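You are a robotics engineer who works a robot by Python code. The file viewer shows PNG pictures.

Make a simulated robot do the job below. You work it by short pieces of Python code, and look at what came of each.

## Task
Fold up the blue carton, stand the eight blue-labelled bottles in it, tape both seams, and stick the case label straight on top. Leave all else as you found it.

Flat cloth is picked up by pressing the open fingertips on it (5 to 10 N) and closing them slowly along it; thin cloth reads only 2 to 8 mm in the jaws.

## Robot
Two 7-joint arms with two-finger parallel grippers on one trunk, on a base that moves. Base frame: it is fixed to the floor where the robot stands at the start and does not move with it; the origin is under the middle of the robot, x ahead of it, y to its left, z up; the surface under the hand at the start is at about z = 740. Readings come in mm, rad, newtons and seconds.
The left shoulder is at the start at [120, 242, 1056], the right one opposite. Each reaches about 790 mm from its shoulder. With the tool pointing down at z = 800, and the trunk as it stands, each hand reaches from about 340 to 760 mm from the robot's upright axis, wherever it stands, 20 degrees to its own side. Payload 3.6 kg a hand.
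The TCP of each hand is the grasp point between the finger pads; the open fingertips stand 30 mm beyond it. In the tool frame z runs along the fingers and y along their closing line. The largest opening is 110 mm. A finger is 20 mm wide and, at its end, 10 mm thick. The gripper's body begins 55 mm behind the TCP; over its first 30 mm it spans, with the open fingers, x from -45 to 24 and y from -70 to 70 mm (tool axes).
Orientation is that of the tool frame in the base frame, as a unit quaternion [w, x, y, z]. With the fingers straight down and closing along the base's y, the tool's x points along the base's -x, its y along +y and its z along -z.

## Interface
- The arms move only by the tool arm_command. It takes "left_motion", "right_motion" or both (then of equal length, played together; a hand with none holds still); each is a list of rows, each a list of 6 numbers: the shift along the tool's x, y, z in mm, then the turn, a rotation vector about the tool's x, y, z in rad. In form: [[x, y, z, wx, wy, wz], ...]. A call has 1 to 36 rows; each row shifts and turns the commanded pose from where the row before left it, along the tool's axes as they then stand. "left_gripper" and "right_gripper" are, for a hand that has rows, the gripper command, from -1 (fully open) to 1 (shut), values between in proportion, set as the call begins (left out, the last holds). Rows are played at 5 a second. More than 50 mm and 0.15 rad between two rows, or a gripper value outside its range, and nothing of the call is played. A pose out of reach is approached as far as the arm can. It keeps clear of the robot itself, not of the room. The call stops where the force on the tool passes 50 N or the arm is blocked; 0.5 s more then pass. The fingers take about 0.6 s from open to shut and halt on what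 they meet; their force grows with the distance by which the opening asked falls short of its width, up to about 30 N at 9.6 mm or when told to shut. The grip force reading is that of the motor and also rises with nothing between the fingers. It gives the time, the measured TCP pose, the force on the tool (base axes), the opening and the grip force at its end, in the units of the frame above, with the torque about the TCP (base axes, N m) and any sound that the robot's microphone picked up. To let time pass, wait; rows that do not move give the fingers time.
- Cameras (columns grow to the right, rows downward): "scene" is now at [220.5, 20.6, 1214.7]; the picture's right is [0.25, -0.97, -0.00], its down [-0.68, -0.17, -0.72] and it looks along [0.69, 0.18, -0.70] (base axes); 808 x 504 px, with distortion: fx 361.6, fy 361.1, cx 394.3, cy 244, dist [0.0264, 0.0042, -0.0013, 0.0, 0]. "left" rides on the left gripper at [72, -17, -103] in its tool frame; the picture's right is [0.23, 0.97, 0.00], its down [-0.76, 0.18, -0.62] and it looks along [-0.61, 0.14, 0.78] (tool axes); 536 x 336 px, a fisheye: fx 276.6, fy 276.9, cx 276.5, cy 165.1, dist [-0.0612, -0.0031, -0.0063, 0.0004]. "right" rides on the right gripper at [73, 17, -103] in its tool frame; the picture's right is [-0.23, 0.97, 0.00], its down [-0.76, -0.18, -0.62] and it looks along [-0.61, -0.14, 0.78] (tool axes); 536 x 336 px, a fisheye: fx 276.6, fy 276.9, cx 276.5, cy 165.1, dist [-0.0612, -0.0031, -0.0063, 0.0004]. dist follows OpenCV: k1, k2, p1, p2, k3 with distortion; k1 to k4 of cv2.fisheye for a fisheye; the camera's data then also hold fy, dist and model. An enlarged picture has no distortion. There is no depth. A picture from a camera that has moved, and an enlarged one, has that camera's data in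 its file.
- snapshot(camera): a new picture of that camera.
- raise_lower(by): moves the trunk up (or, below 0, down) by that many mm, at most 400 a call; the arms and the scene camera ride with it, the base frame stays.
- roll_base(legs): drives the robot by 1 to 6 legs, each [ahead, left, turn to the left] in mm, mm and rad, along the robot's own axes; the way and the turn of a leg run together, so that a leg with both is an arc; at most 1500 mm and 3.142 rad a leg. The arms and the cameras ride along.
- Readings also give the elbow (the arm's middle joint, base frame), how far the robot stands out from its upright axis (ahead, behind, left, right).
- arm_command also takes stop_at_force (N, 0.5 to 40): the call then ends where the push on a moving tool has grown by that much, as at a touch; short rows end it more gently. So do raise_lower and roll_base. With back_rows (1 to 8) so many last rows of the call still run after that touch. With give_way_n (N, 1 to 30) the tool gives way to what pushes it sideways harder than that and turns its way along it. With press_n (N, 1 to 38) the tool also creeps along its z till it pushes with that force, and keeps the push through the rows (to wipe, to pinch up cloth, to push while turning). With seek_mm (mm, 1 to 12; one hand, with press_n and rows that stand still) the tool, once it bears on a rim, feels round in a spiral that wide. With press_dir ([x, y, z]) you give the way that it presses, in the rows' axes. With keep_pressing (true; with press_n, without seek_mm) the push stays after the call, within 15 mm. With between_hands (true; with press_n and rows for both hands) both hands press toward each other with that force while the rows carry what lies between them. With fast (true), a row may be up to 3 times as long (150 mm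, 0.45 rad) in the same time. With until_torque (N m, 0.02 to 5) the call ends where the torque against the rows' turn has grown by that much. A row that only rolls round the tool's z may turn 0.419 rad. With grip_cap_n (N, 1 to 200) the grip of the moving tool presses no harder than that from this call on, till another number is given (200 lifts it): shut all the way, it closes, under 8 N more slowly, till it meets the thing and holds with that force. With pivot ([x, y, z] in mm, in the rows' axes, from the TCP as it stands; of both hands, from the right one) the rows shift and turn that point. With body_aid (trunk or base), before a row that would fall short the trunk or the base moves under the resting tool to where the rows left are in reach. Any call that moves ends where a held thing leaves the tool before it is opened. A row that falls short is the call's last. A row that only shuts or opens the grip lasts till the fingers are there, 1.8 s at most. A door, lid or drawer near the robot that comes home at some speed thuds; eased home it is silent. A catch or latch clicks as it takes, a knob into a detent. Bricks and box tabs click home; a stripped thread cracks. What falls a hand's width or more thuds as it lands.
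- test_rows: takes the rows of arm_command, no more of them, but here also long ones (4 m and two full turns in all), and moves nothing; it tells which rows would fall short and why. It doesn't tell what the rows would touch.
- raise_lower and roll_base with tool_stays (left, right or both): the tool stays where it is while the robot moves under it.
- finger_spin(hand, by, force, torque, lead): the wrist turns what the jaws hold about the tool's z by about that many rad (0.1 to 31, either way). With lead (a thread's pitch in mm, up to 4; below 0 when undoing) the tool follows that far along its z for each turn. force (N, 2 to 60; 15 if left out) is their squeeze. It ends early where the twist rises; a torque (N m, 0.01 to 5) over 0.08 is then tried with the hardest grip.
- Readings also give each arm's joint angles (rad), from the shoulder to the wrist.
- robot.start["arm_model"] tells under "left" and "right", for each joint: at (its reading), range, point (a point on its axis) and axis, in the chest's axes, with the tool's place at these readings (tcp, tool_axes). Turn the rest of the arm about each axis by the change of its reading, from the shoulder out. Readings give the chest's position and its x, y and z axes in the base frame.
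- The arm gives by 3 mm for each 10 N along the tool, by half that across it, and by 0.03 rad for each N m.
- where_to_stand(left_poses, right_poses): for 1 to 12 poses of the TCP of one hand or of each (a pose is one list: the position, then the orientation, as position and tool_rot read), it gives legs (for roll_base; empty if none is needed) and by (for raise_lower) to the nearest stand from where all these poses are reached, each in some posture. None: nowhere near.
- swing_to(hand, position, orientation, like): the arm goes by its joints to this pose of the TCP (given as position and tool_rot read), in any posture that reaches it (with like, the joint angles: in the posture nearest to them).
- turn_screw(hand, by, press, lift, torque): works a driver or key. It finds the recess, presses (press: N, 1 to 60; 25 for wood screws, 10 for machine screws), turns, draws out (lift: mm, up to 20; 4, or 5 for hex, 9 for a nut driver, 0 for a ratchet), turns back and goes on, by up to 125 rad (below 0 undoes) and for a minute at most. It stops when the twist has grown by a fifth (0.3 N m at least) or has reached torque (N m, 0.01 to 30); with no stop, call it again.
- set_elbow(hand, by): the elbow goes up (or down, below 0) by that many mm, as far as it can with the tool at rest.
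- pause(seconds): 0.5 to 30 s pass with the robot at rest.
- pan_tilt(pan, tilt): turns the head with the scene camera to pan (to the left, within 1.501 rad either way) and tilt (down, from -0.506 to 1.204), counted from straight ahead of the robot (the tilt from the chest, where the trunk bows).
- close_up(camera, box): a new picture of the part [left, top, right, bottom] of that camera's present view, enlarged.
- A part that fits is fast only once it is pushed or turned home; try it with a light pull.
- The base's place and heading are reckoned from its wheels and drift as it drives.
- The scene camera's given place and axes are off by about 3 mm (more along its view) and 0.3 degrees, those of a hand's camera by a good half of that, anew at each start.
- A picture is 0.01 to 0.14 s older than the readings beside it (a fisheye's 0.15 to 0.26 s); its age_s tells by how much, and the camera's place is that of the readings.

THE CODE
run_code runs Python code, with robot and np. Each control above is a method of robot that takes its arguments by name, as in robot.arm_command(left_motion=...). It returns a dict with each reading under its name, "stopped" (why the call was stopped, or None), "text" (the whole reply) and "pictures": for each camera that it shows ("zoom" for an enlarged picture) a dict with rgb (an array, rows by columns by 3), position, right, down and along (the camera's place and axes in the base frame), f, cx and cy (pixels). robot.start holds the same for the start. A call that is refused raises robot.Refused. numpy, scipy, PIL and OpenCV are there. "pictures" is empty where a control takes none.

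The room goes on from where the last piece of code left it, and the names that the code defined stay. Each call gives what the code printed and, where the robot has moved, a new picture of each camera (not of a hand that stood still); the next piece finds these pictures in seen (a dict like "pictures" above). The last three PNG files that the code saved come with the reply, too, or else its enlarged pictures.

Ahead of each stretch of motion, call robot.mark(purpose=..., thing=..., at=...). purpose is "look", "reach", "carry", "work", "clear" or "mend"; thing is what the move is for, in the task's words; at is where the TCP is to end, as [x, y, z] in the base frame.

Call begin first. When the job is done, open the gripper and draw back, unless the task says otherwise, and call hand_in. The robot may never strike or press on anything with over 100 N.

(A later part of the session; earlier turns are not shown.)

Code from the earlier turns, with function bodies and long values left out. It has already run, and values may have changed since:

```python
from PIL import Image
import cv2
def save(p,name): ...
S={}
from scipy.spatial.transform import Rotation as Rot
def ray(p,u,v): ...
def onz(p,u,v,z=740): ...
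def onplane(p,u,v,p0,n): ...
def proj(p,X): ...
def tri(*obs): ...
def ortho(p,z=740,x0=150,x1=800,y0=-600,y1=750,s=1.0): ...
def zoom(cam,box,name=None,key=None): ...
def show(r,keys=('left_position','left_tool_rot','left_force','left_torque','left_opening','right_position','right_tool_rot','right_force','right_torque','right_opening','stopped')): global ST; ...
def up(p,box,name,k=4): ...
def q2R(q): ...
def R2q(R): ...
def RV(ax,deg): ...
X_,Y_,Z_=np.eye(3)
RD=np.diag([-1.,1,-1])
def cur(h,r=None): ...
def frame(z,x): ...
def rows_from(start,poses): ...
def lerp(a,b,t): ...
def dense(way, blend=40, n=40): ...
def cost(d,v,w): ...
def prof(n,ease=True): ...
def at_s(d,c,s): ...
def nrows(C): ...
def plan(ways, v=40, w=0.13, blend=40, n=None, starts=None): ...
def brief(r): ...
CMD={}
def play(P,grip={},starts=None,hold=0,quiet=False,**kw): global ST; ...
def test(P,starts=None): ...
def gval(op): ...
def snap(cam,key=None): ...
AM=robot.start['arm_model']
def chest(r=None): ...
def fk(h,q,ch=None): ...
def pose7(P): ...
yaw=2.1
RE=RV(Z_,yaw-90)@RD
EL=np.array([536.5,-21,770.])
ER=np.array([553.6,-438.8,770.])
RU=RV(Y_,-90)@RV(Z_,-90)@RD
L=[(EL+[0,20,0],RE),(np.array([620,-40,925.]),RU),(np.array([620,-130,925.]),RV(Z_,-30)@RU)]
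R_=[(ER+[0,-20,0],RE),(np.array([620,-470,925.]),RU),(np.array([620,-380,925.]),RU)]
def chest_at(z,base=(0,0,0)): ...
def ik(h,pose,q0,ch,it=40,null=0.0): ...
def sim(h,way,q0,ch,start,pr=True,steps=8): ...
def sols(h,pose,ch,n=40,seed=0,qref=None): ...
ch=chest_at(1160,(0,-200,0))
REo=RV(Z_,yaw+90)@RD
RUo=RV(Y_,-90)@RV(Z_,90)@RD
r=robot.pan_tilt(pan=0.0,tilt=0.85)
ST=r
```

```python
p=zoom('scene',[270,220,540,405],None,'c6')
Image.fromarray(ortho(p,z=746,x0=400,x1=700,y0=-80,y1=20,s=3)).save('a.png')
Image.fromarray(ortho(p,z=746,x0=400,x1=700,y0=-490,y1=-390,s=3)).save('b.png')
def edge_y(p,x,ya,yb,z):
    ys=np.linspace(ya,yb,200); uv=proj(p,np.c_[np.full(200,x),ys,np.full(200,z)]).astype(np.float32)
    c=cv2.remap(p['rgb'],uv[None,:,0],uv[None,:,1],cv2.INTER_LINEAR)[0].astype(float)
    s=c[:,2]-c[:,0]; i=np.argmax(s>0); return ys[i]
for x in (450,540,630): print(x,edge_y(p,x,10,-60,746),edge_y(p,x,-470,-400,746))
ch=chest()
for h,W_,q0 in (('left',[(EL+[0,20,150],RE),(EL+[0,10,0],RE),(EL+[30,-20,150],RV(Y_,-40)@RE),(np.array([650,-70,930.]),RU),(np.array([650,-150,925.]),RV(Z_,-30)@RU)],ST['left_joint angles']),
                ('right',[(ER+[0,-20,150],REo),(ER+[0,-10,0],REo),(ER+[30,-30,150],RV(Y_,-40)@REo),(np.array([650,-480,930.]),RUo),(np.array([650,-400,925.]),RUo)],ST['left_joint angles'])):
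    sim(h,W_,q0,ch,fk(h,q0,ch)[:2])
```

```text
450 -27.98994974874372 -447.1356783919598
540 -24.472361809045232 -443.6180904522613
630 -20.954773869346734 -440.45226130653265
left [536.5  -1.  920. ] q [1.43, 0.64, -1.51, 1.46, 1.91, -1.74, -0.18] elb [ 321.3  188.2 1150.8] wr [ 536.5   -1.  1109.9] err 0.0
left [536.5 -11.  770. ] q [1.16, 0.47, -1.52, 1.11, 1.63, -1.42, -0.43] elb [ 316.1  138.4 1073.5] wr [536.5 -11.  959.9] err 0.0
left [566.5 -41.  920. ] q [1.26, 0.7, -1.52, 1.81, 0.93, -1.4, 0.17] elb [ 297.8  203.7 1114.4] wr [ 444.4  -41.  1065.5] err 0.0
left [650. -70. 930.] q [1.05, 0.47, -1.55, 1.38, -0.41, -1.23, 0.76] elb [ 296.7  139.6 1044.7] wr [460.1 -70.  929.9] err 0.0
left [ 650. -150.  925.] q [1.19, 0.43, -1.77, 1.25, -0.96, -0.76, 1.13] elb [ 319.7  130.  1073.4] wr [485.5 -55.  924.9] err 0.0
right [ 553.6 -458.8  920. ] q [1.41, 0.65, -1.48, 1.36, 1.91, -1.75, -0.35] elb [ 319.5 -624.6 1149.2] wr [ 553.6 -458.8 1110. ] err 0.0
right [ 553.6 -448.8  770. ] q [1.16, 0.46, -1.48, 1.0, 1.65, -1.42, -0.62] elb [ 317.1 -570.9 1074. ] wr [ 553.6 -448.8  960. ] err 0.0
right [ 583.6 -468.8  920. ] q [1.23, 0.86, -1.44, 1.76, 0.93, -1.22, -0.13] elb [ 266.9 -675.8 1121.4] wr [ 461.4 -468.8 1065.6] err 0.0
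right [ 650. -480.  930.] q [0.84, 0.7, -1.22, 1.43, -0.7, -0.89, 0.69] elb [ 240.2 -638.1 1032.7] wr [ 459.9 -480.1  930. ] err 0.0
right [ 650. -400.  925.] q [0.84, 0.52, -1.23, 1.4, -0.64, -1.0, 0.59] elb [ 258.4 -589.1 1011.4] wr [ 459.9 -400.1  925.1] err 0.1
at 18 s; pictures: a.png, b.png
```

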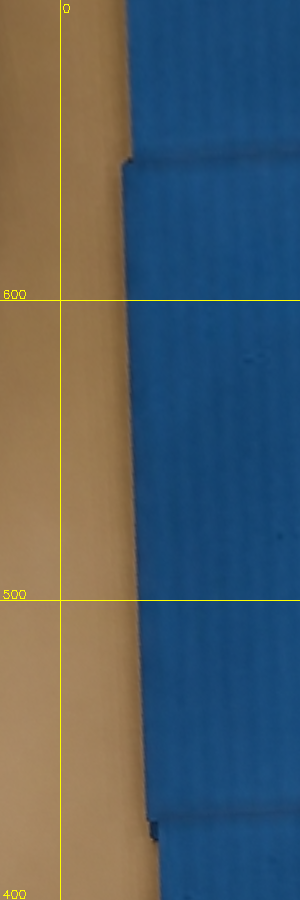

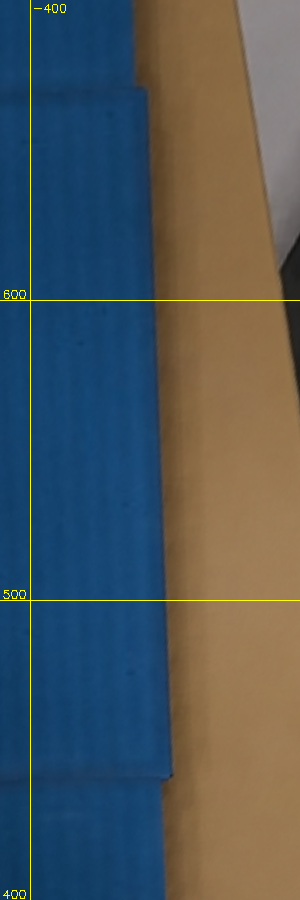

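```python
yaw=2.2
RE=RV(Z_,yaw-90)@RD; REo=RV(Z_,yaw+90)@RD
EL=np.array([536.5,-24.6,770.]); ER=np.array([552.5,-443.1,770.])
uL=RV(Z_,yaw)@Y_
robot.mark(purpose='reach', thing='blue carton', at=(ER-20*uL).tolist())
r=robot.swing_to(hand='right',position=[520,-465,1080],orientation=R2q(REo),like=[1.8,0.75,-1.6,1.5,2.2,-1.9,0.0]); ST=r; brief(r); print(r['right_joint angles'])
P=plan({'left':[(np.array([530,-2,1000.]),RV(Z_,-50)@RD),(EL+20*uL+[0,0,130],RE),(EL+20*uL+[0,0,25],RE)],'right':[(ER-20*uL+[0,0,130],REo),(ER-20*uL+[0,0,25],REo)]})
test(P)
```

```text
left [470.7, 35.4, 1124.8] z [0.002, -0.002, -1.0] x [-1.0, -0.0, -0.0] F [-0.8, 0.4, 0.0] T [-0.02, 0.01, 0.01] op 110.1 gf 0.1 elb [271.3, 246.8, 1297.2]
right [519.2, -464.4, 1080.3] z [-0.004, -0.001, -1.0] x [0.04, -1.0, 0.0] F [-0.4, 0.3, 0.0] T [0.03, -0.02, -0.02] op 110.0 gf 0.0 elb [301.3, -655.5, 1250.0]
stopped: None []
[1.84, 0.771, -1.618, 1.6, 2.339, -1.991, -0.12]
every row is in reach
at 23 s; pictures: scene, right
```

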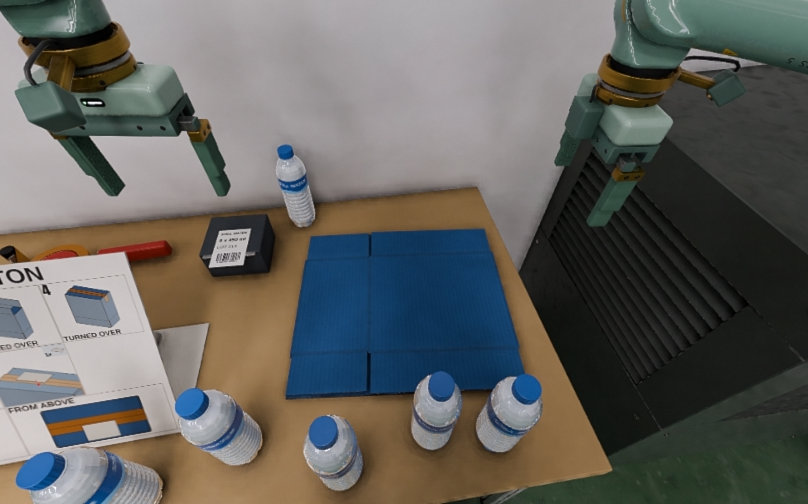

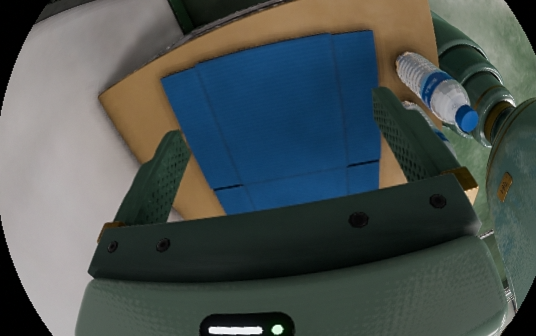

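```python
P=plan({'left':[(np.array([530,-2,1000.]),RV(Z_,-55)@RD),(EL+19*uL+[0,0,130],RE),(EL+19*uL+[0,0,12],RE)],'right':[(ER-19*uL+[0,0,130],REo),(ER-19*uL+[0,0,12],REo)]})
play(P);
```

```text
left [535.5, -2.1, 781.3] z [0.003, 0.003, -1.0] x [-0.04, 1.0, 0.0] F [0.0, 0.3, 1.2] T [0.03, -0.01, -0.01] op 110.1 gf 0.1 elb [313.5, 151.0, 1083.2]
right [554.6, -463.6, 781.2] z [0.003, 0.0, -1.0] x [0.04, -1.0, 0.0] F [-0.3, 0.1, 0.5] T [-0.01, -0.03, 0.01] op 110.0 gf 0.1 elb [320.0, -582.1, 1086.9]
stopped: None ["left joints allow a turn about the tool's z of: [2.443, -3.316]", "right joints allow a turn about the tool's z of: [3.665, -2.269]"]
at 26 s; pictures: scene, right, left
```

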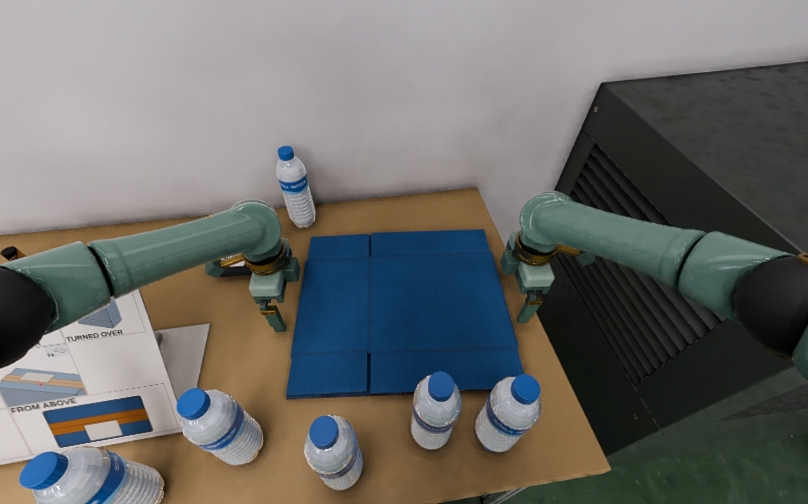

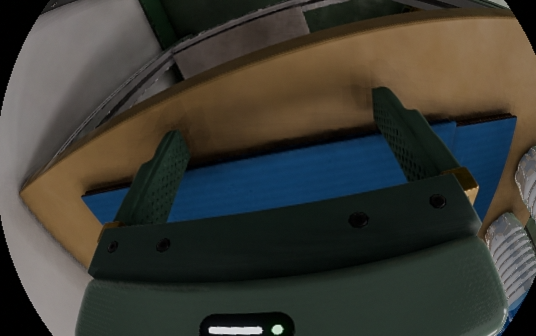

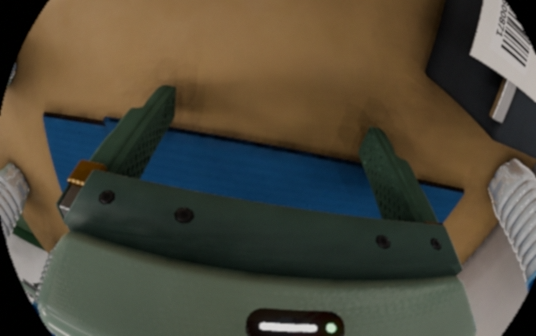

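```python
zoom('right',[380,90,530,180],'a.png','foldR')
zoom('left',[30,80,190,170],'b.png','foldL')
zoom('right',[70,120,220,230],'c.png','foldR2')
```

```text
at 26 s; pictures: a.png, b.png, c.png
```

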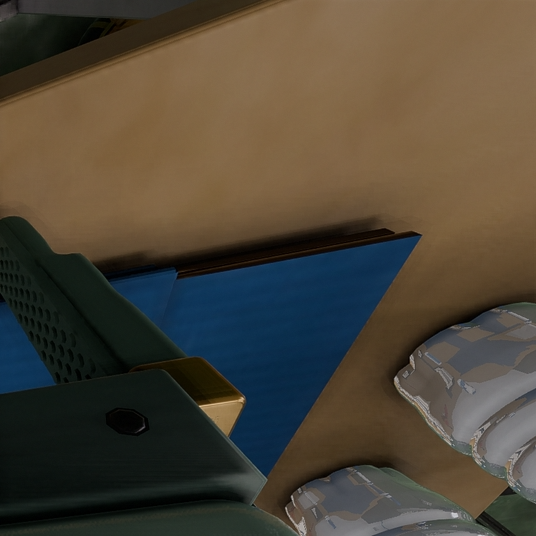

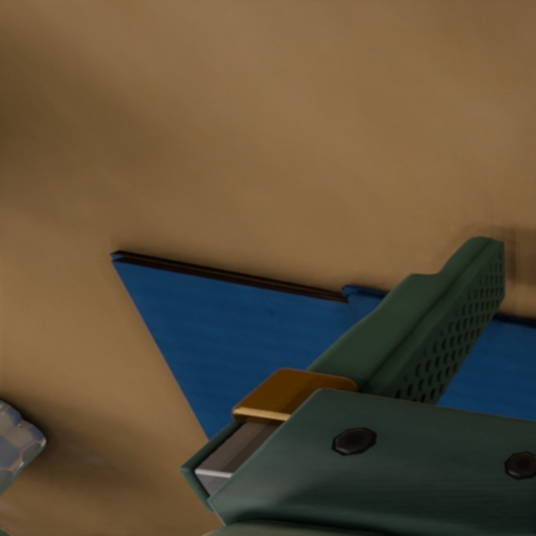

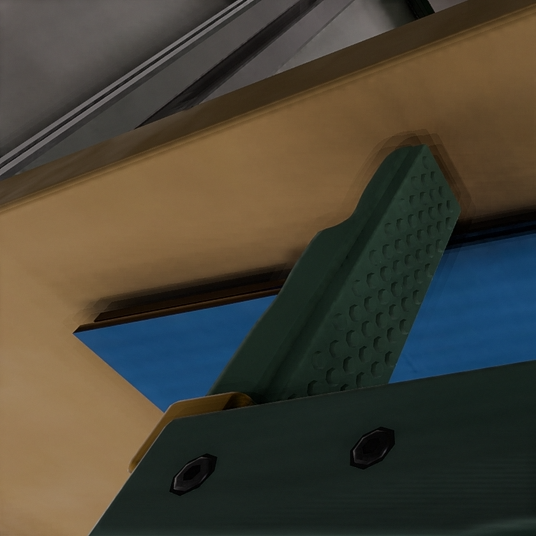

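```python
P=plan({'left':[(EL+16*uL+[0,0,-3],RE)],'right':[(ER-16*uL+[0,0,-3],REo)]},n=7)
play(P,stop_at_force=3);
```

```text
left [535.5, -9.6, 770.7] z [0.001, 0.001, -1.0] x [-0.04, 1.0, 0.0] F [0.9, 0.0, -0.5] T [-0.02, -0.01, -0.02] op 110.1 gf 0.0 elb [315.6, 138.2, 1075.4]
right [555.2, -458.1, 770.1] z [0.0, -0.0, -1.0] x [0.03, -1.0, 0.0] F [-0.4, 0.8, 1.1] T [-0.01, 0.08, -0.04] op 110.0 gf 0.1 elb [319.7, -574.3, 1081.3]
stopped: stopped in row 7 (left hand): the force on the tool changed by as much as was asked; the commanded pose now lies on the row's line, as far along as the tool got ["left joints allow a turn about the tool's z of: [2.443, -3.491]", "right joints allow a turn about the tool's z of: [3.665, -2.269]", "stopped in row 7 (left hand): the force on the tool changed by as much as was asked; the commanded pose now lies on the row's line, as far along as the tool got"]
at 28 s; pictures: scene, right, left
```

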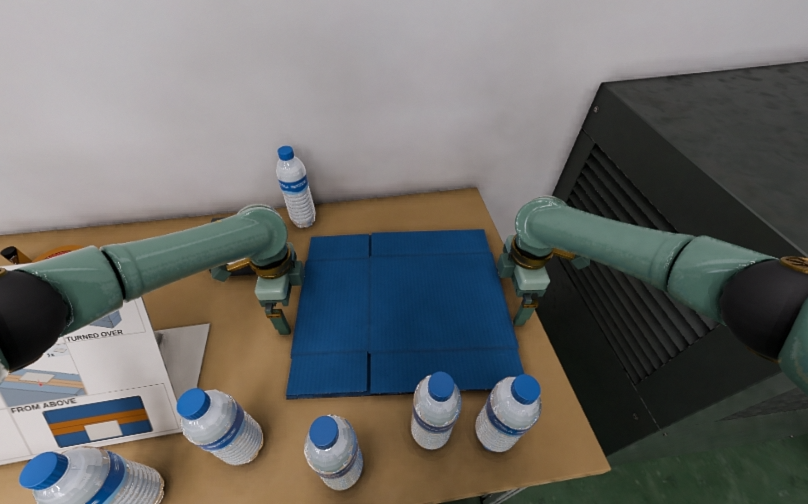

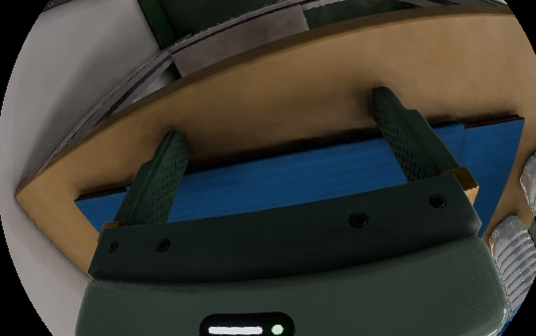

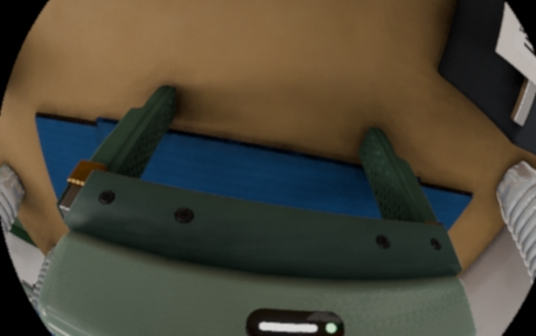

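```python
robot.mark(purpose='work', thing='blue carton', at=(EL+8*uL).tolist())
pl,Rl=cur('left'); pr,Rr=cur('right')
P=plan({'left':[(pl-8*uL+[0,0,0.0],Rl)],'right':[(pr+8*uL+[0,0,0.5],Rr)]},n=8)
play(P,stop_at_force=7);
zoom('right',[380,90,530,180],'a.png','foldR')
zoom('left',[30,80,190,170],'b.png','foldL')
zoom('scene',[280,330,420,410],'c.png');
```

```text
left [535.6, -17.1, 769.1] z [-0.0, 0.003, -1.0] x [-0.04, 1.0, 0.0] F [0.2, 3.0, 2.3] T [0.06, 0.11, -0.11] op 110.1 gf 0.1 elb [318.6, 132.7, 1076.1]
right [553.5, -449.7, 771.0] z [0.003, 0.0, -1.0] x [0.03, -1.0, 0.0] F [0.7, -1.3, 1.0] T [-0.02, 0.03, -0.03] op 110.0 gf 0.0 elb [317.8, -571.5, 1081.7]
stopped: None ["left joints allow a turn about the tool's z of: [2.443, -3.316]", "right joints allow a turn about the tool's z of: [3.665, -2.269]"]
at 30 s; pictures: scene, right, left, a.png, b.png, c.png
```

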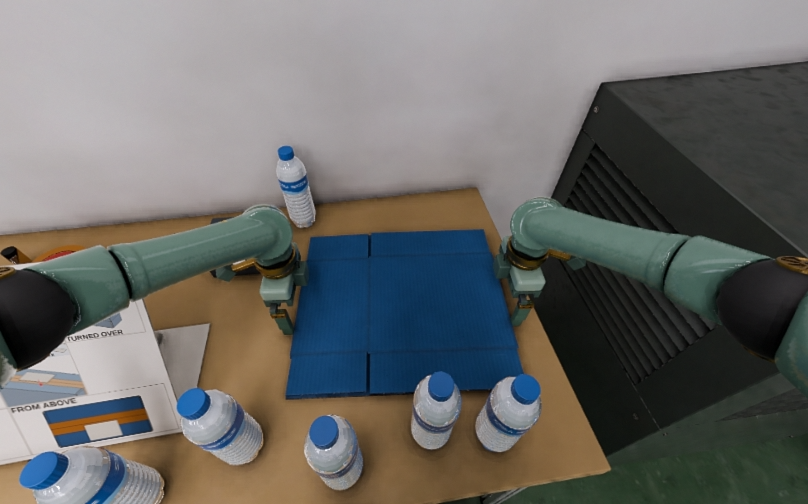

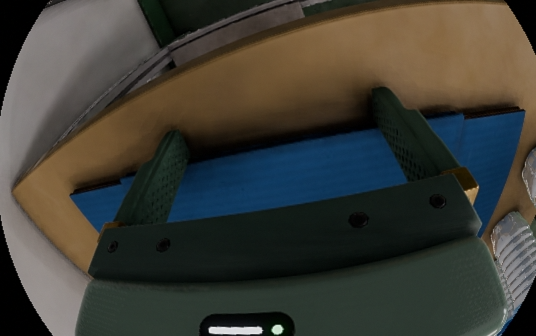

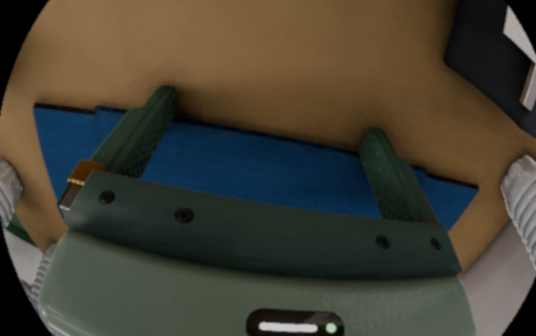

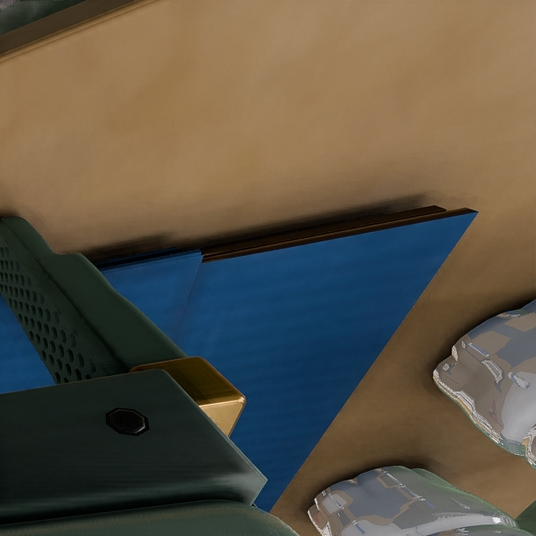

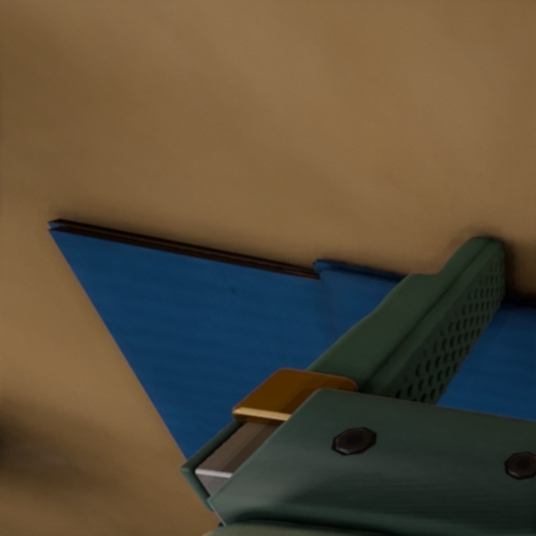

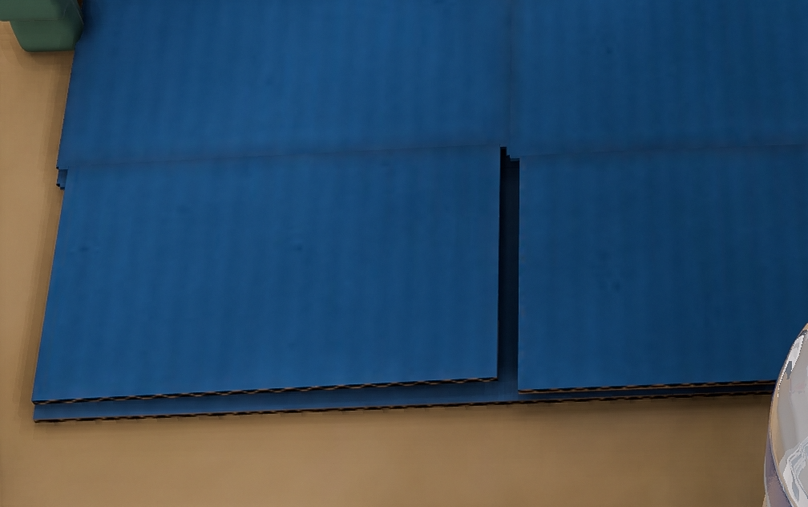

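```python
pl,Rl=cur('left'); pr,Rr=cur('right')
P=plan({'left':[(pl-2*uL+[0,0,1.0],Rl)],'right':[(pr+2*uL+[0,0,1.0],Rr)]},n=4)
play(P,hold=3,stop_at_force=14);
zoom('right',[380,90,530,180],'a.png','foldR')
zoom('left',[30,80,190,170],'b.png','foldL')
zoom('scene',[280,330,420,410],'c.png');
```

```text
left [537.6, -16.3, 770.0] z [0.001, 0.004, -1.0] x [-0.04, 1.0, 0.0] F [-0.6, 3.2, -0.8] T [0.09, -0.01, -0.08] op 110.1 gf 0.1 elb [315.8, 131.3, 1077.0]
right [554.0, -450.2, 771.0] z [0.001, -0.004, -1.0] x [0.04, -1.0, 0.0] F [-0.1, -3.8, -0.8] T [-0.09, 0.01, -0.04] op 110.0 gf 0.0 elb [317.8, -571.5, 1081.7]
stopped: None ["left joints allow a turn about the tool's z of: [2.443, -3.316]", "right joints allow a turn about the tool's z of: [3.665, -2.269]"]
at 32 s; pictures: scene, a.png, b.png, c.png
```

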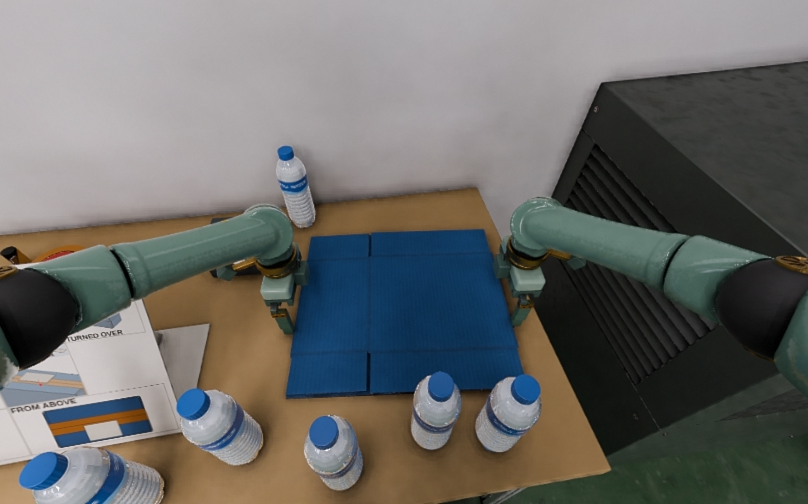

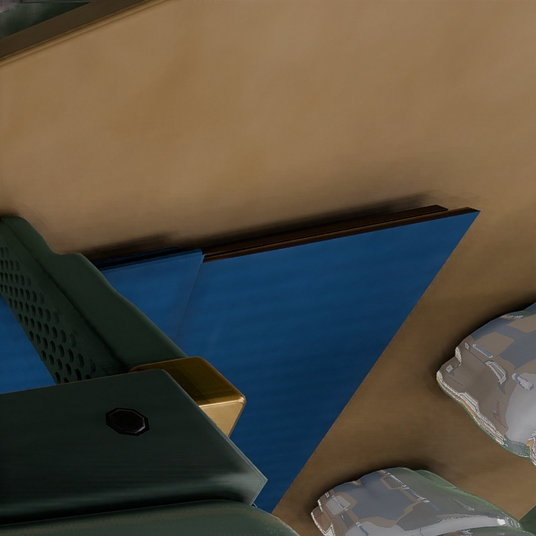

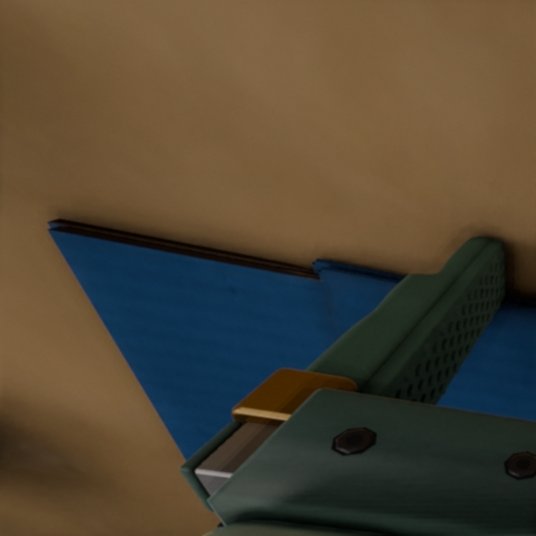

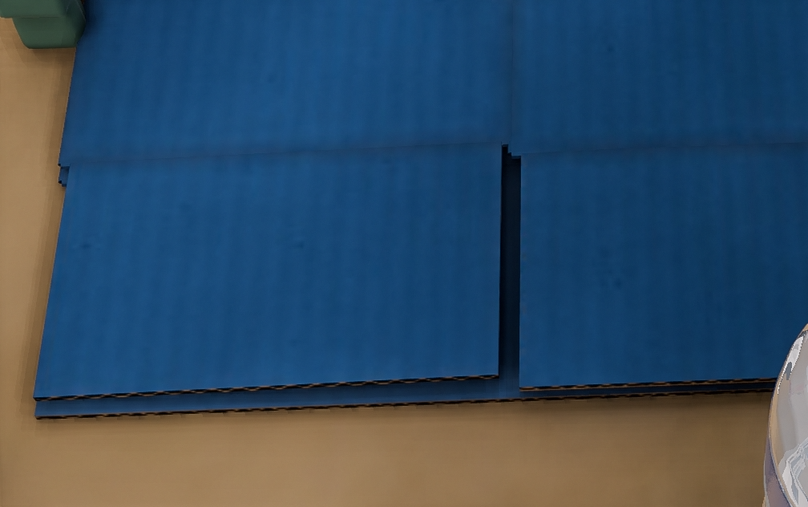

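```python
def rel(dl,dr,n=5,**kw):
    pl,Rl=cur('left'); pr,Rr=cur('right')
    P=plan({'left':[(pl+np.array(dl),Rl)],'right':[(pr+np.array(dr),Rr)]},n=n)
    return play(P,**kw)
rel(-3*uL+[0,0,6],3*uL+[0,0,6],hold=3,stop_at_force=16)
zoom('right',[380,90,530,180],'a.png','foldR')
zoom('left',[30,80,190,170],'b.png','foldL')
zoom('scene',[280,330,420,410],'c.png');
```

```text
left [537.0, -18.3, 776.3] z [-0.003, 0.014, -1.0] x [-0.03, 1.0, 0.01] F [-0.3, 9.6, -0.8] T [0.26, 0.01, -0.13] op 110.1 gf 0.0 elb [319.5, 136.5, 1077.9]
right [554.1, -451.2, 776.1] z [0.002, -0.016, -1.0] x [0.04, -1.0, 0.02] F [1.3, -9.8, -1.1] T [-0.23, -0.01, -0.02] op 110.0 gf 0.1 elb [325.8, -572.9, 1085.7]
stopped: None ["left joints allow a turn about the tool's z of: [2.618, -3.316]", "right joints allow a turn about the tool's z of: [3.665, -2.269]"]
at 34 s; pictures: scene, right, left, a.png, b.png, c.png
```

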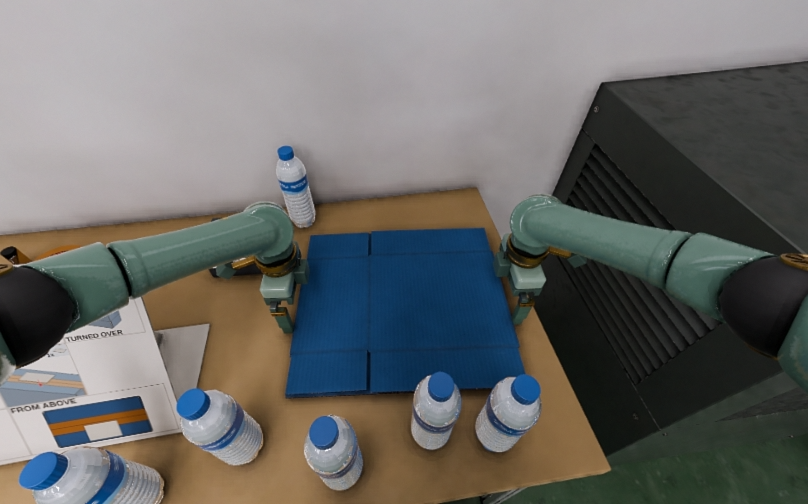

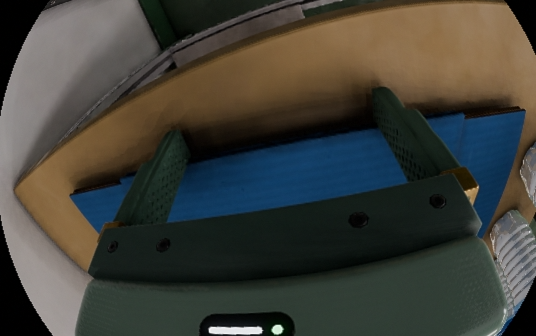

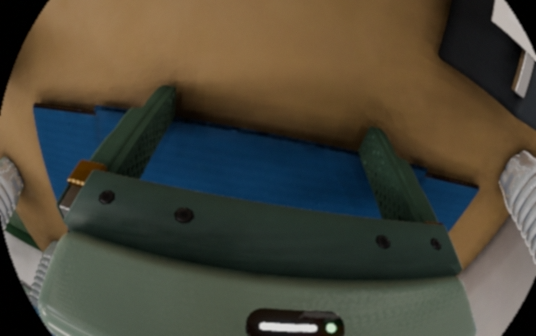

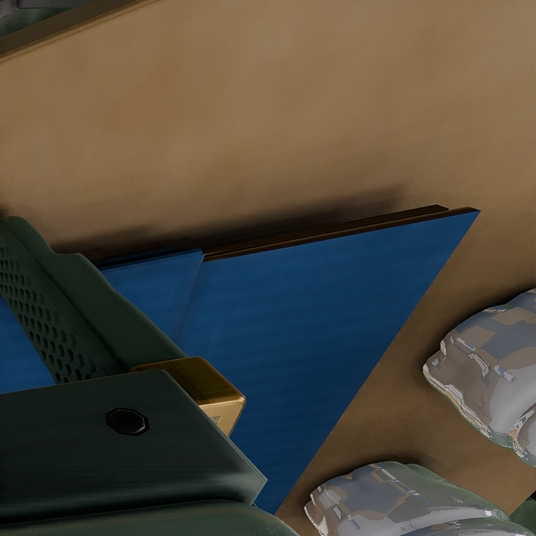

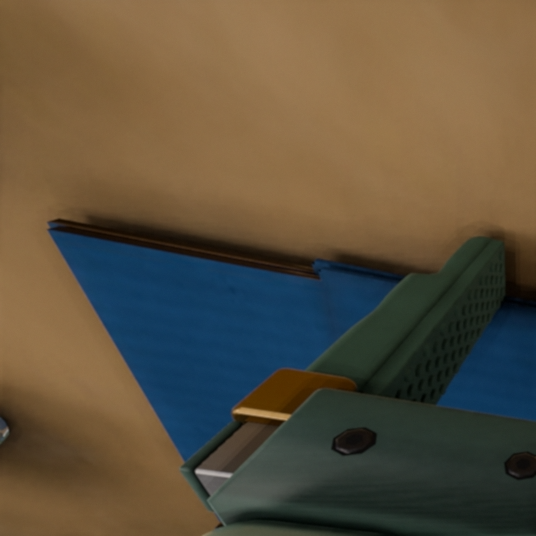

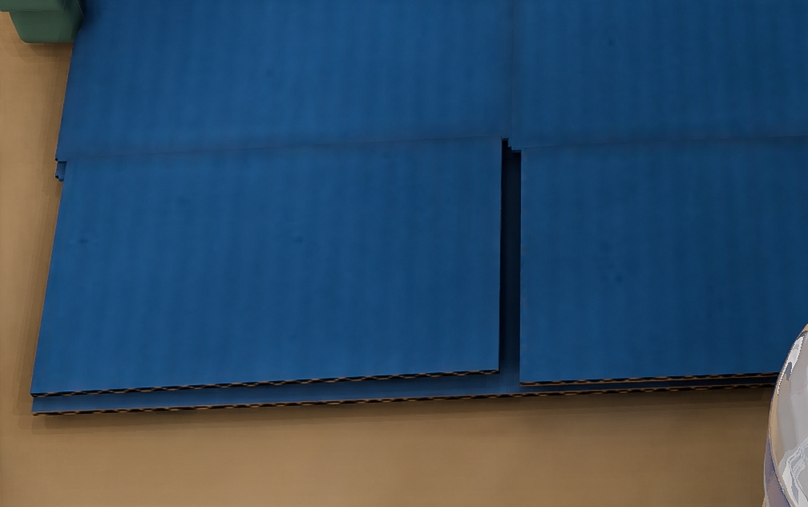

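```python
pl,_=cur('left'); pr,_=cur('right')
C0=(pl+pr)/2+[0,0,-26]
st={'left':(pl-4*uL,RE),'right':(pr+4*uL,REo)}
def carry(st,C0,way,v=22,w=0.085,blend=60):
    d=dense([(C0,np.eye(3))]+way,blend); c=cost(d,v,w); N=nrows(c[-1])
    T=[at_s(d,c,s*c[-1]) for s in prof(N)]
    return {h:[(C+R@(st[h][0]-C0),R@st[h][1]) for C,R in T] for h in st},T
def RC(pit,yw): return RV(Z_,yw)@RV(Y_,-pit)@RV(Z_,-yaw)
way=[(np.array([550,-243,830.]),RC(10,2)),(np.array([585,-262,925.]),RC(45,1)),(np.array([640,-268,950.]),RC(84,0)),(np.array([650,-268,938.]),RC(90,0))]
P,T=carry(st,C0,way); print(len(T))
print([round((C+R@(RV(Z_,yaw)@[-185,0,0]))[2]) for C,R in T])
test(P)
robot.mark(purpose='carry', thing='blue carton', at=P['left'][-1][0].tolist())
k=len(T)//2
play({h:P[h][:k] for h in P},starts=st)
st2={h:P[h][k-1] for h in P}; P2={h:P[h][k:] for h in P}
```

```text
22
[756, 766, 778, 787, 792, 793, 793, 792, 791, 790, 787, 784, 781, 777, 774, 770, 767, 765, 764, 762, 757, 753]
every row is in reach
left [562.4, -42.8, 930.3] z [0.668, 0.027, -0.744] x [-0.03, 1.0, 0.01] F [0.5, 10.2, -1.5] T [0.3, -0.04, 0.09] op 110.1 gf 0.0 elb [296.7, 202.5, 1115.9]
right [569.9, -475.9, 931.9] z [0.671, -0.003, -0.741] x [0.01, -1.0, 0.01] F [0.8, -9.9, -1.0] T [-0.14, 0.06, -0.16] op 110.0 gf 0.1 elb [259.1, -691.6, 1134.4]
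stopped: None ["left joints allow a turn about the tool's z of: [3.84, -3.84]", "right joints allow a turn about the tool's z of: [4.189, -3.491]"]
at 36 s; pictures: scene, right, left
```

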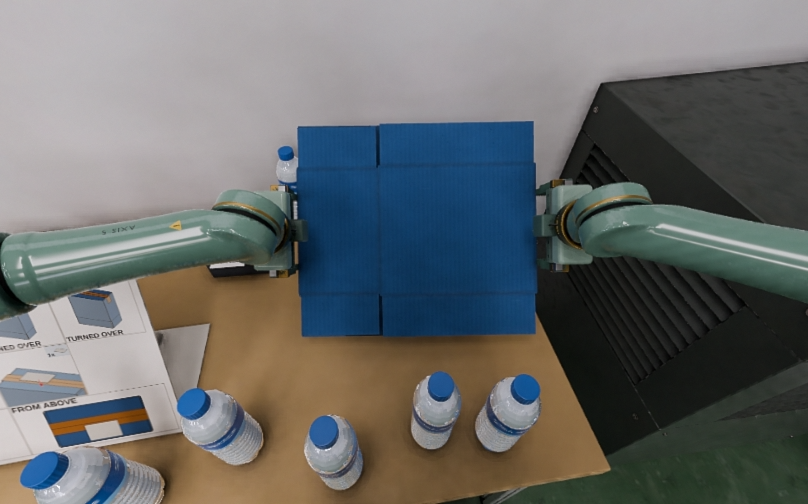

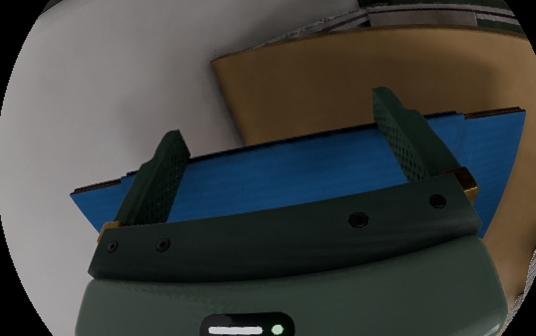

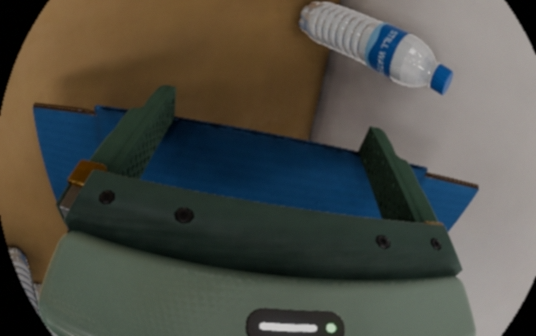

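```python
play(P2,starts=st2);
print(ST['left_joint angles'],ST['right_joint angles'])
```

```text
left [624.1, -50.8, 935.9] z [1.0, 0.014, -0.006] x [-0.01, 1.0, 0.0] F [-0.4, 8.3, -1.0] T [-0.11, 0.09, 0.24] op 110.1 gf 0.0 elb [285.4, 165.8, 1054.1]
right [624.2, -485.1, 940.2] z [1.0, -0.01, 0.0] x [-0.01, -1.0, 0.0] F [0.0, -9.4, -0.7] T [0.14, -0.09, -0.24] op 110.0 gf 0.1 elb [238.1, -657.7, 1051.6]
stopped: None ["left joints allow a turn about the tool's z of: [4.538, -3.84]", "right joints allow a turn about the tool's z of: [5.411, -4.538]"]
[1.051, 0.567, -1.59, 1.536, -0.36, -1.321, 0.773] [0.894, 0.789, -1.353, 1.574, -0.59, -1.038, 0.731]
at 39 s; pictures: scene, right, left
```

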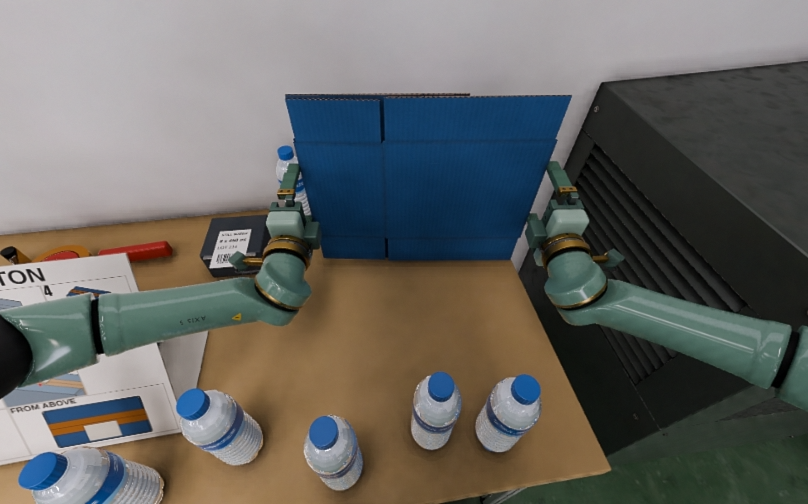

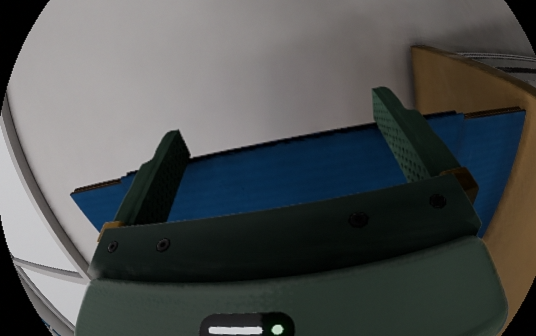

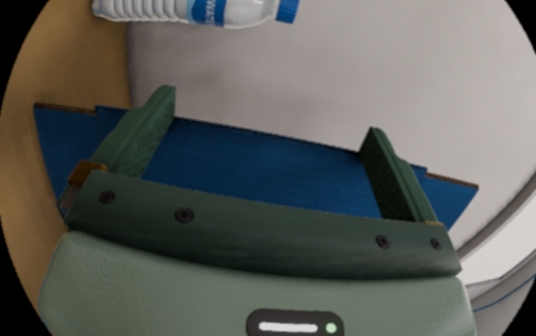

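```python
p=zoom('scene',[275,80,435,170],'a.png','u1')
p=zoom('scene',[430,80,590,170],'b.png','u2')
p=zoom('scene',[310,220,530,280],'c.png','u3')
pr_=snap('right'); pl_=snap('left')
print('right bottom',onplane(pr_,524,109,[650,0,0],X_),'top',onplane(pr_,71,193,[650,0,0],X_))
print('left bottom',onplane(pl_,34,104,[650,0,0],X_),'top',onplane(pl_,478,186,[650,0,0],X_))
sc=snap('scene')
for uv in ((323,259),(511,260),(286,96),(571,96)): print(onplane(sc,*uv,[650,0,0],X_))
```

```text
right bottom [ 650.  -468.9  747.9] top [ 650.  -467.9 1131.1]
left bottom [650.  -63.6 751.5] top [ 650.   -61.3 1113.6]
[650.  -59.3 746.8]
[ 650.  -477.6  743.6]
[ 650.   -62.1 1120.4]
[ 650.  -471.2 1119.5]
at 39 s; pictures: a.png, b.png, c.png
```

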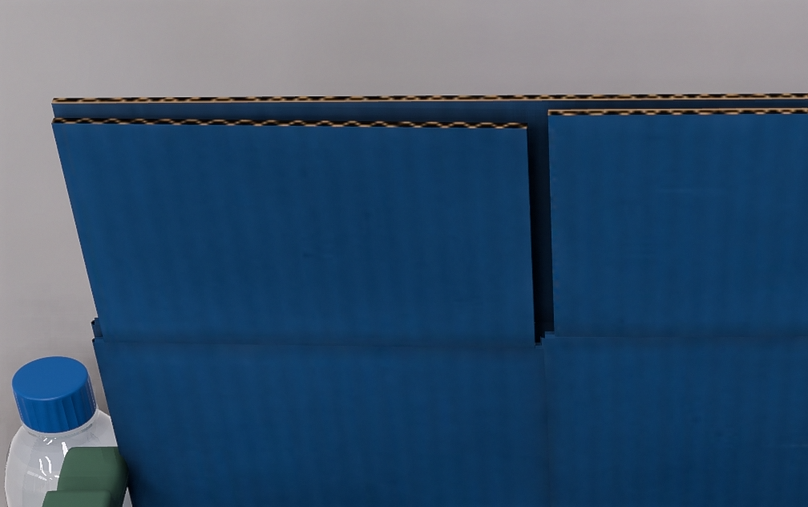

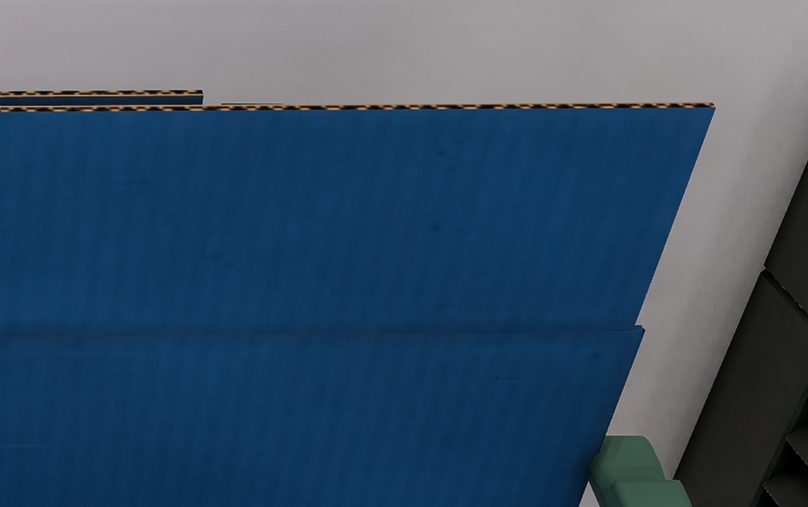

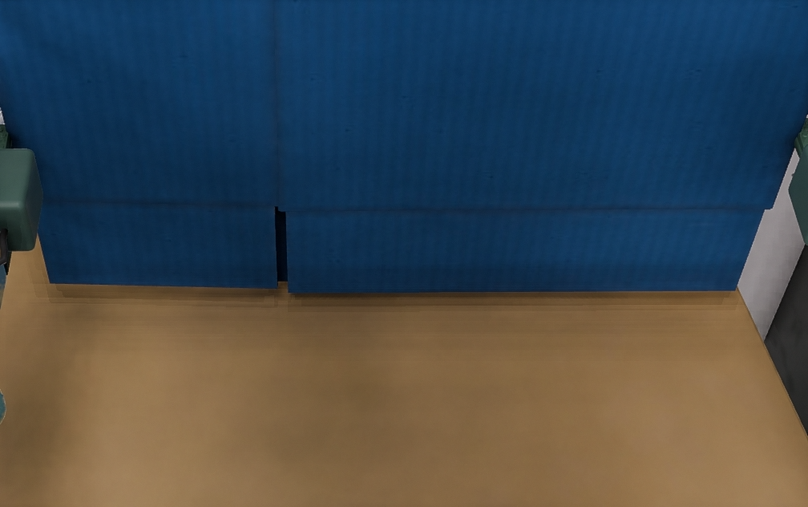

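```python
st={h:CMD[h] for h in ('left','right')}
def move_cmd(tg,n=None,v=40,w=0.13,blend=40,**kw):
    st={h:CMD[h] for h in tg}
    P=plan(tg,v=v,w=w,n=n,blend=blend,starts=st)
    return play(P,starts=st,**kw)
zl=cur('left')[0][2]; zr=cur('right')[0][2]
move_cmd({'left':[(CMD['left'][0]+[0,0,-13],CMD['left'][1])],'right':[(CMD['right'][0]+[0,0,-15],CMD['right'][1])]},n=7,stop_at_force=2.5);
print(CMD)
```

```text
left [624.6, -51.6, 926.5] z [1.0, 0.016, -0.008] x [-0.02, 1.0, 0.0] F [-0.1, 0.7, 0.2] T [-0.08, 0.0, 0.01] op 110.0 gf 0.1 elb [284.9, 163.6, 1047.2]
right [623.4, -483.9, 928.1] z [1.0, -0.015, 0.001] x [-0.02, -1.0, 0.0] F [-0.8, -1.7, 0.1] T [-0.02, 0.02, -0.01] op 110.0 gf 0.0 elb [233.5, -651.3, 1048.7]
stopped: stopped in row 7 (right hand): the force on the tool changed by as much as was asked; the commanded pose now lies on the row's line, as far along as the tool got ["left joints allow a turn about the tool's z of: [4.538, -3.84]", "right joints allow a turn about the tool's z of: [5.585, -4.538]", "stopped in row 7 (right hand): the force on the tool changed by as much as was asked; the commanded pose now lies on the row's line, as far along as the tool got"]
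{'left': (array([623.9, -55.4, 924.8]), array([[ 0.,  0.,  1.],
       [ 1.,  0., -0.],
       [-0.,  1., -0.]])), 'right': (array([ 624.1, -480.6,  923.2]), array([[-0., -0.,  1.],
       [-1.,  0., -0.],
       [-0., -1., -0.]]))}
at 41 s; pictures: scene, right, left
```

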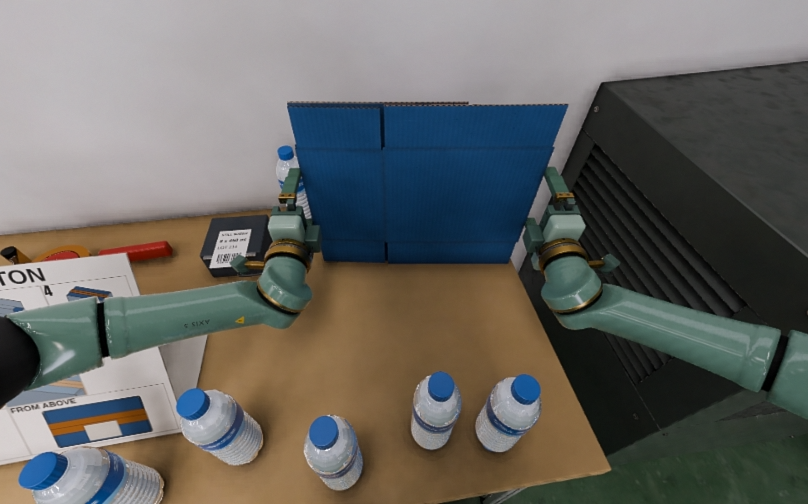

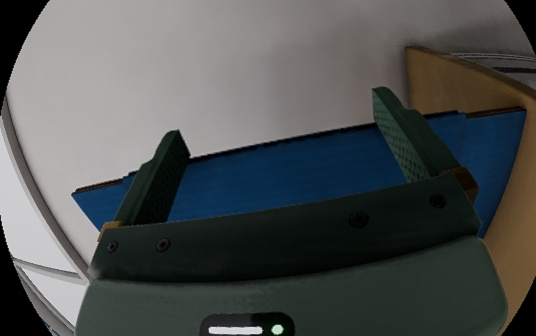

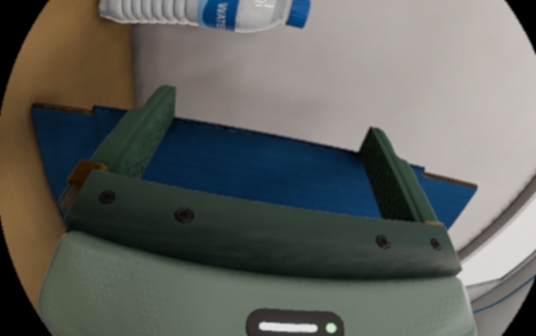

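```python
robot.mark(purpose='work', thing='blue carton', at=[630,-140,927])
TIP=np.array([-7.,0,26])
def tip_pose(c,R): return (np.array(c,float)-R@TIP,R)
for h in ('left','right'): CMD[h]=cur(h)
cL=CMD['left'][0]+CMD['left'][1]@TIP; cR=CMD['right'][0]+CMD['right'][1]@TIP; print(cL,cR)
move_cmd({'left':[tip_pose(cL+[0,-4,0],RU),tip_pose(cL+[0,-9,0.5],RV(Z_,-10)@RU)],'right':[tip_pose(cR+[0,4,0],RUo),tip_pose(cR+[0,9,0.5],RV(Z_,-2)@RUo)]},n=8,blend=0,hold=3)
zoom('scene',[275,80,590,280],'a.png');
```

```text
[650.7 -58.2 926.3] [ 649.5 -477.3  928.1]
left [629.4, -46.0, 928.1] z [0.989, -0.146, 0.01] x [0.15, 0.99, -0.0] F [0.9, 18.8, 0.2] T [-0.26, -0.05, 0.54] op 110.1 gf 0.0 elb [284.9, 184.6, 1065.0]
right [625.1, -482.7, 928.1] z [0.999, -0.052, -0.002] x [-0.05, -1.0, 0.0] F [-0.6, -19.5, -1.0] T [0.17, 0.07, -0.38] op 110.0 gf 0.1 elb [234.9, -651.5, 1044.3]
stopped: None ["left joints allow a turn about the tool's z of: [4.538, -5.411]", "right joints allow a turn about the tool's z of: [5.411, -4.538]"]
at 43 s; pictures: scene, left, a.png
```

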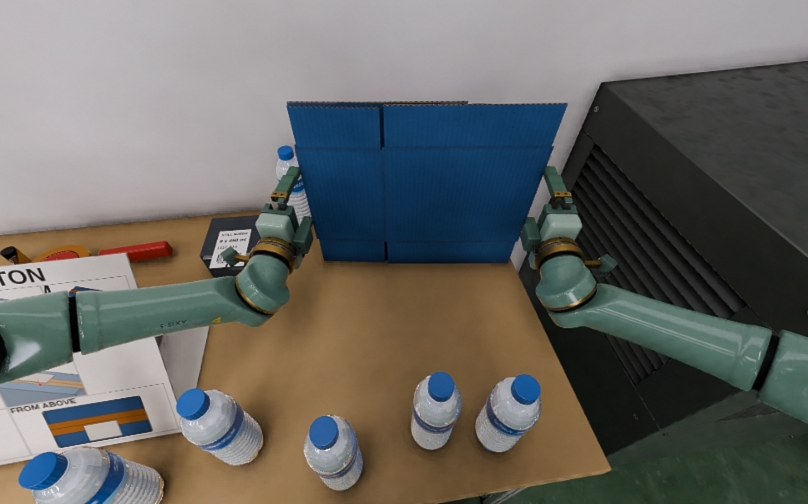

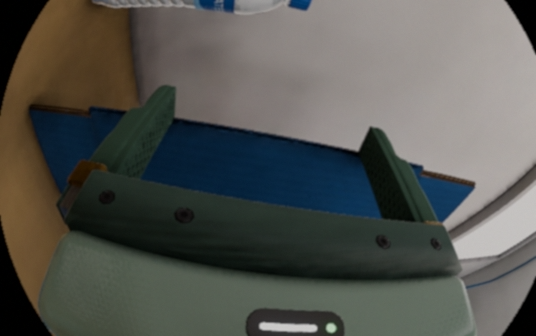

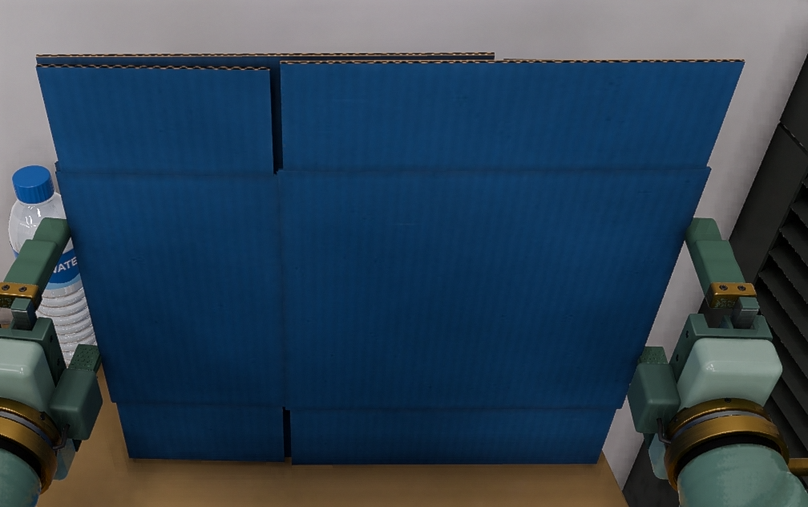

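```python
p=zoom('scene',[275,87,435,177],'a.png','u4')
p=zoom('left',[70,80,130,130],'b.png','u5')
p=zoom('right',[430,90,490,140],'c.png','u6')
```

```text
at 43 s; pictures: a.png, b.png, c.png
```

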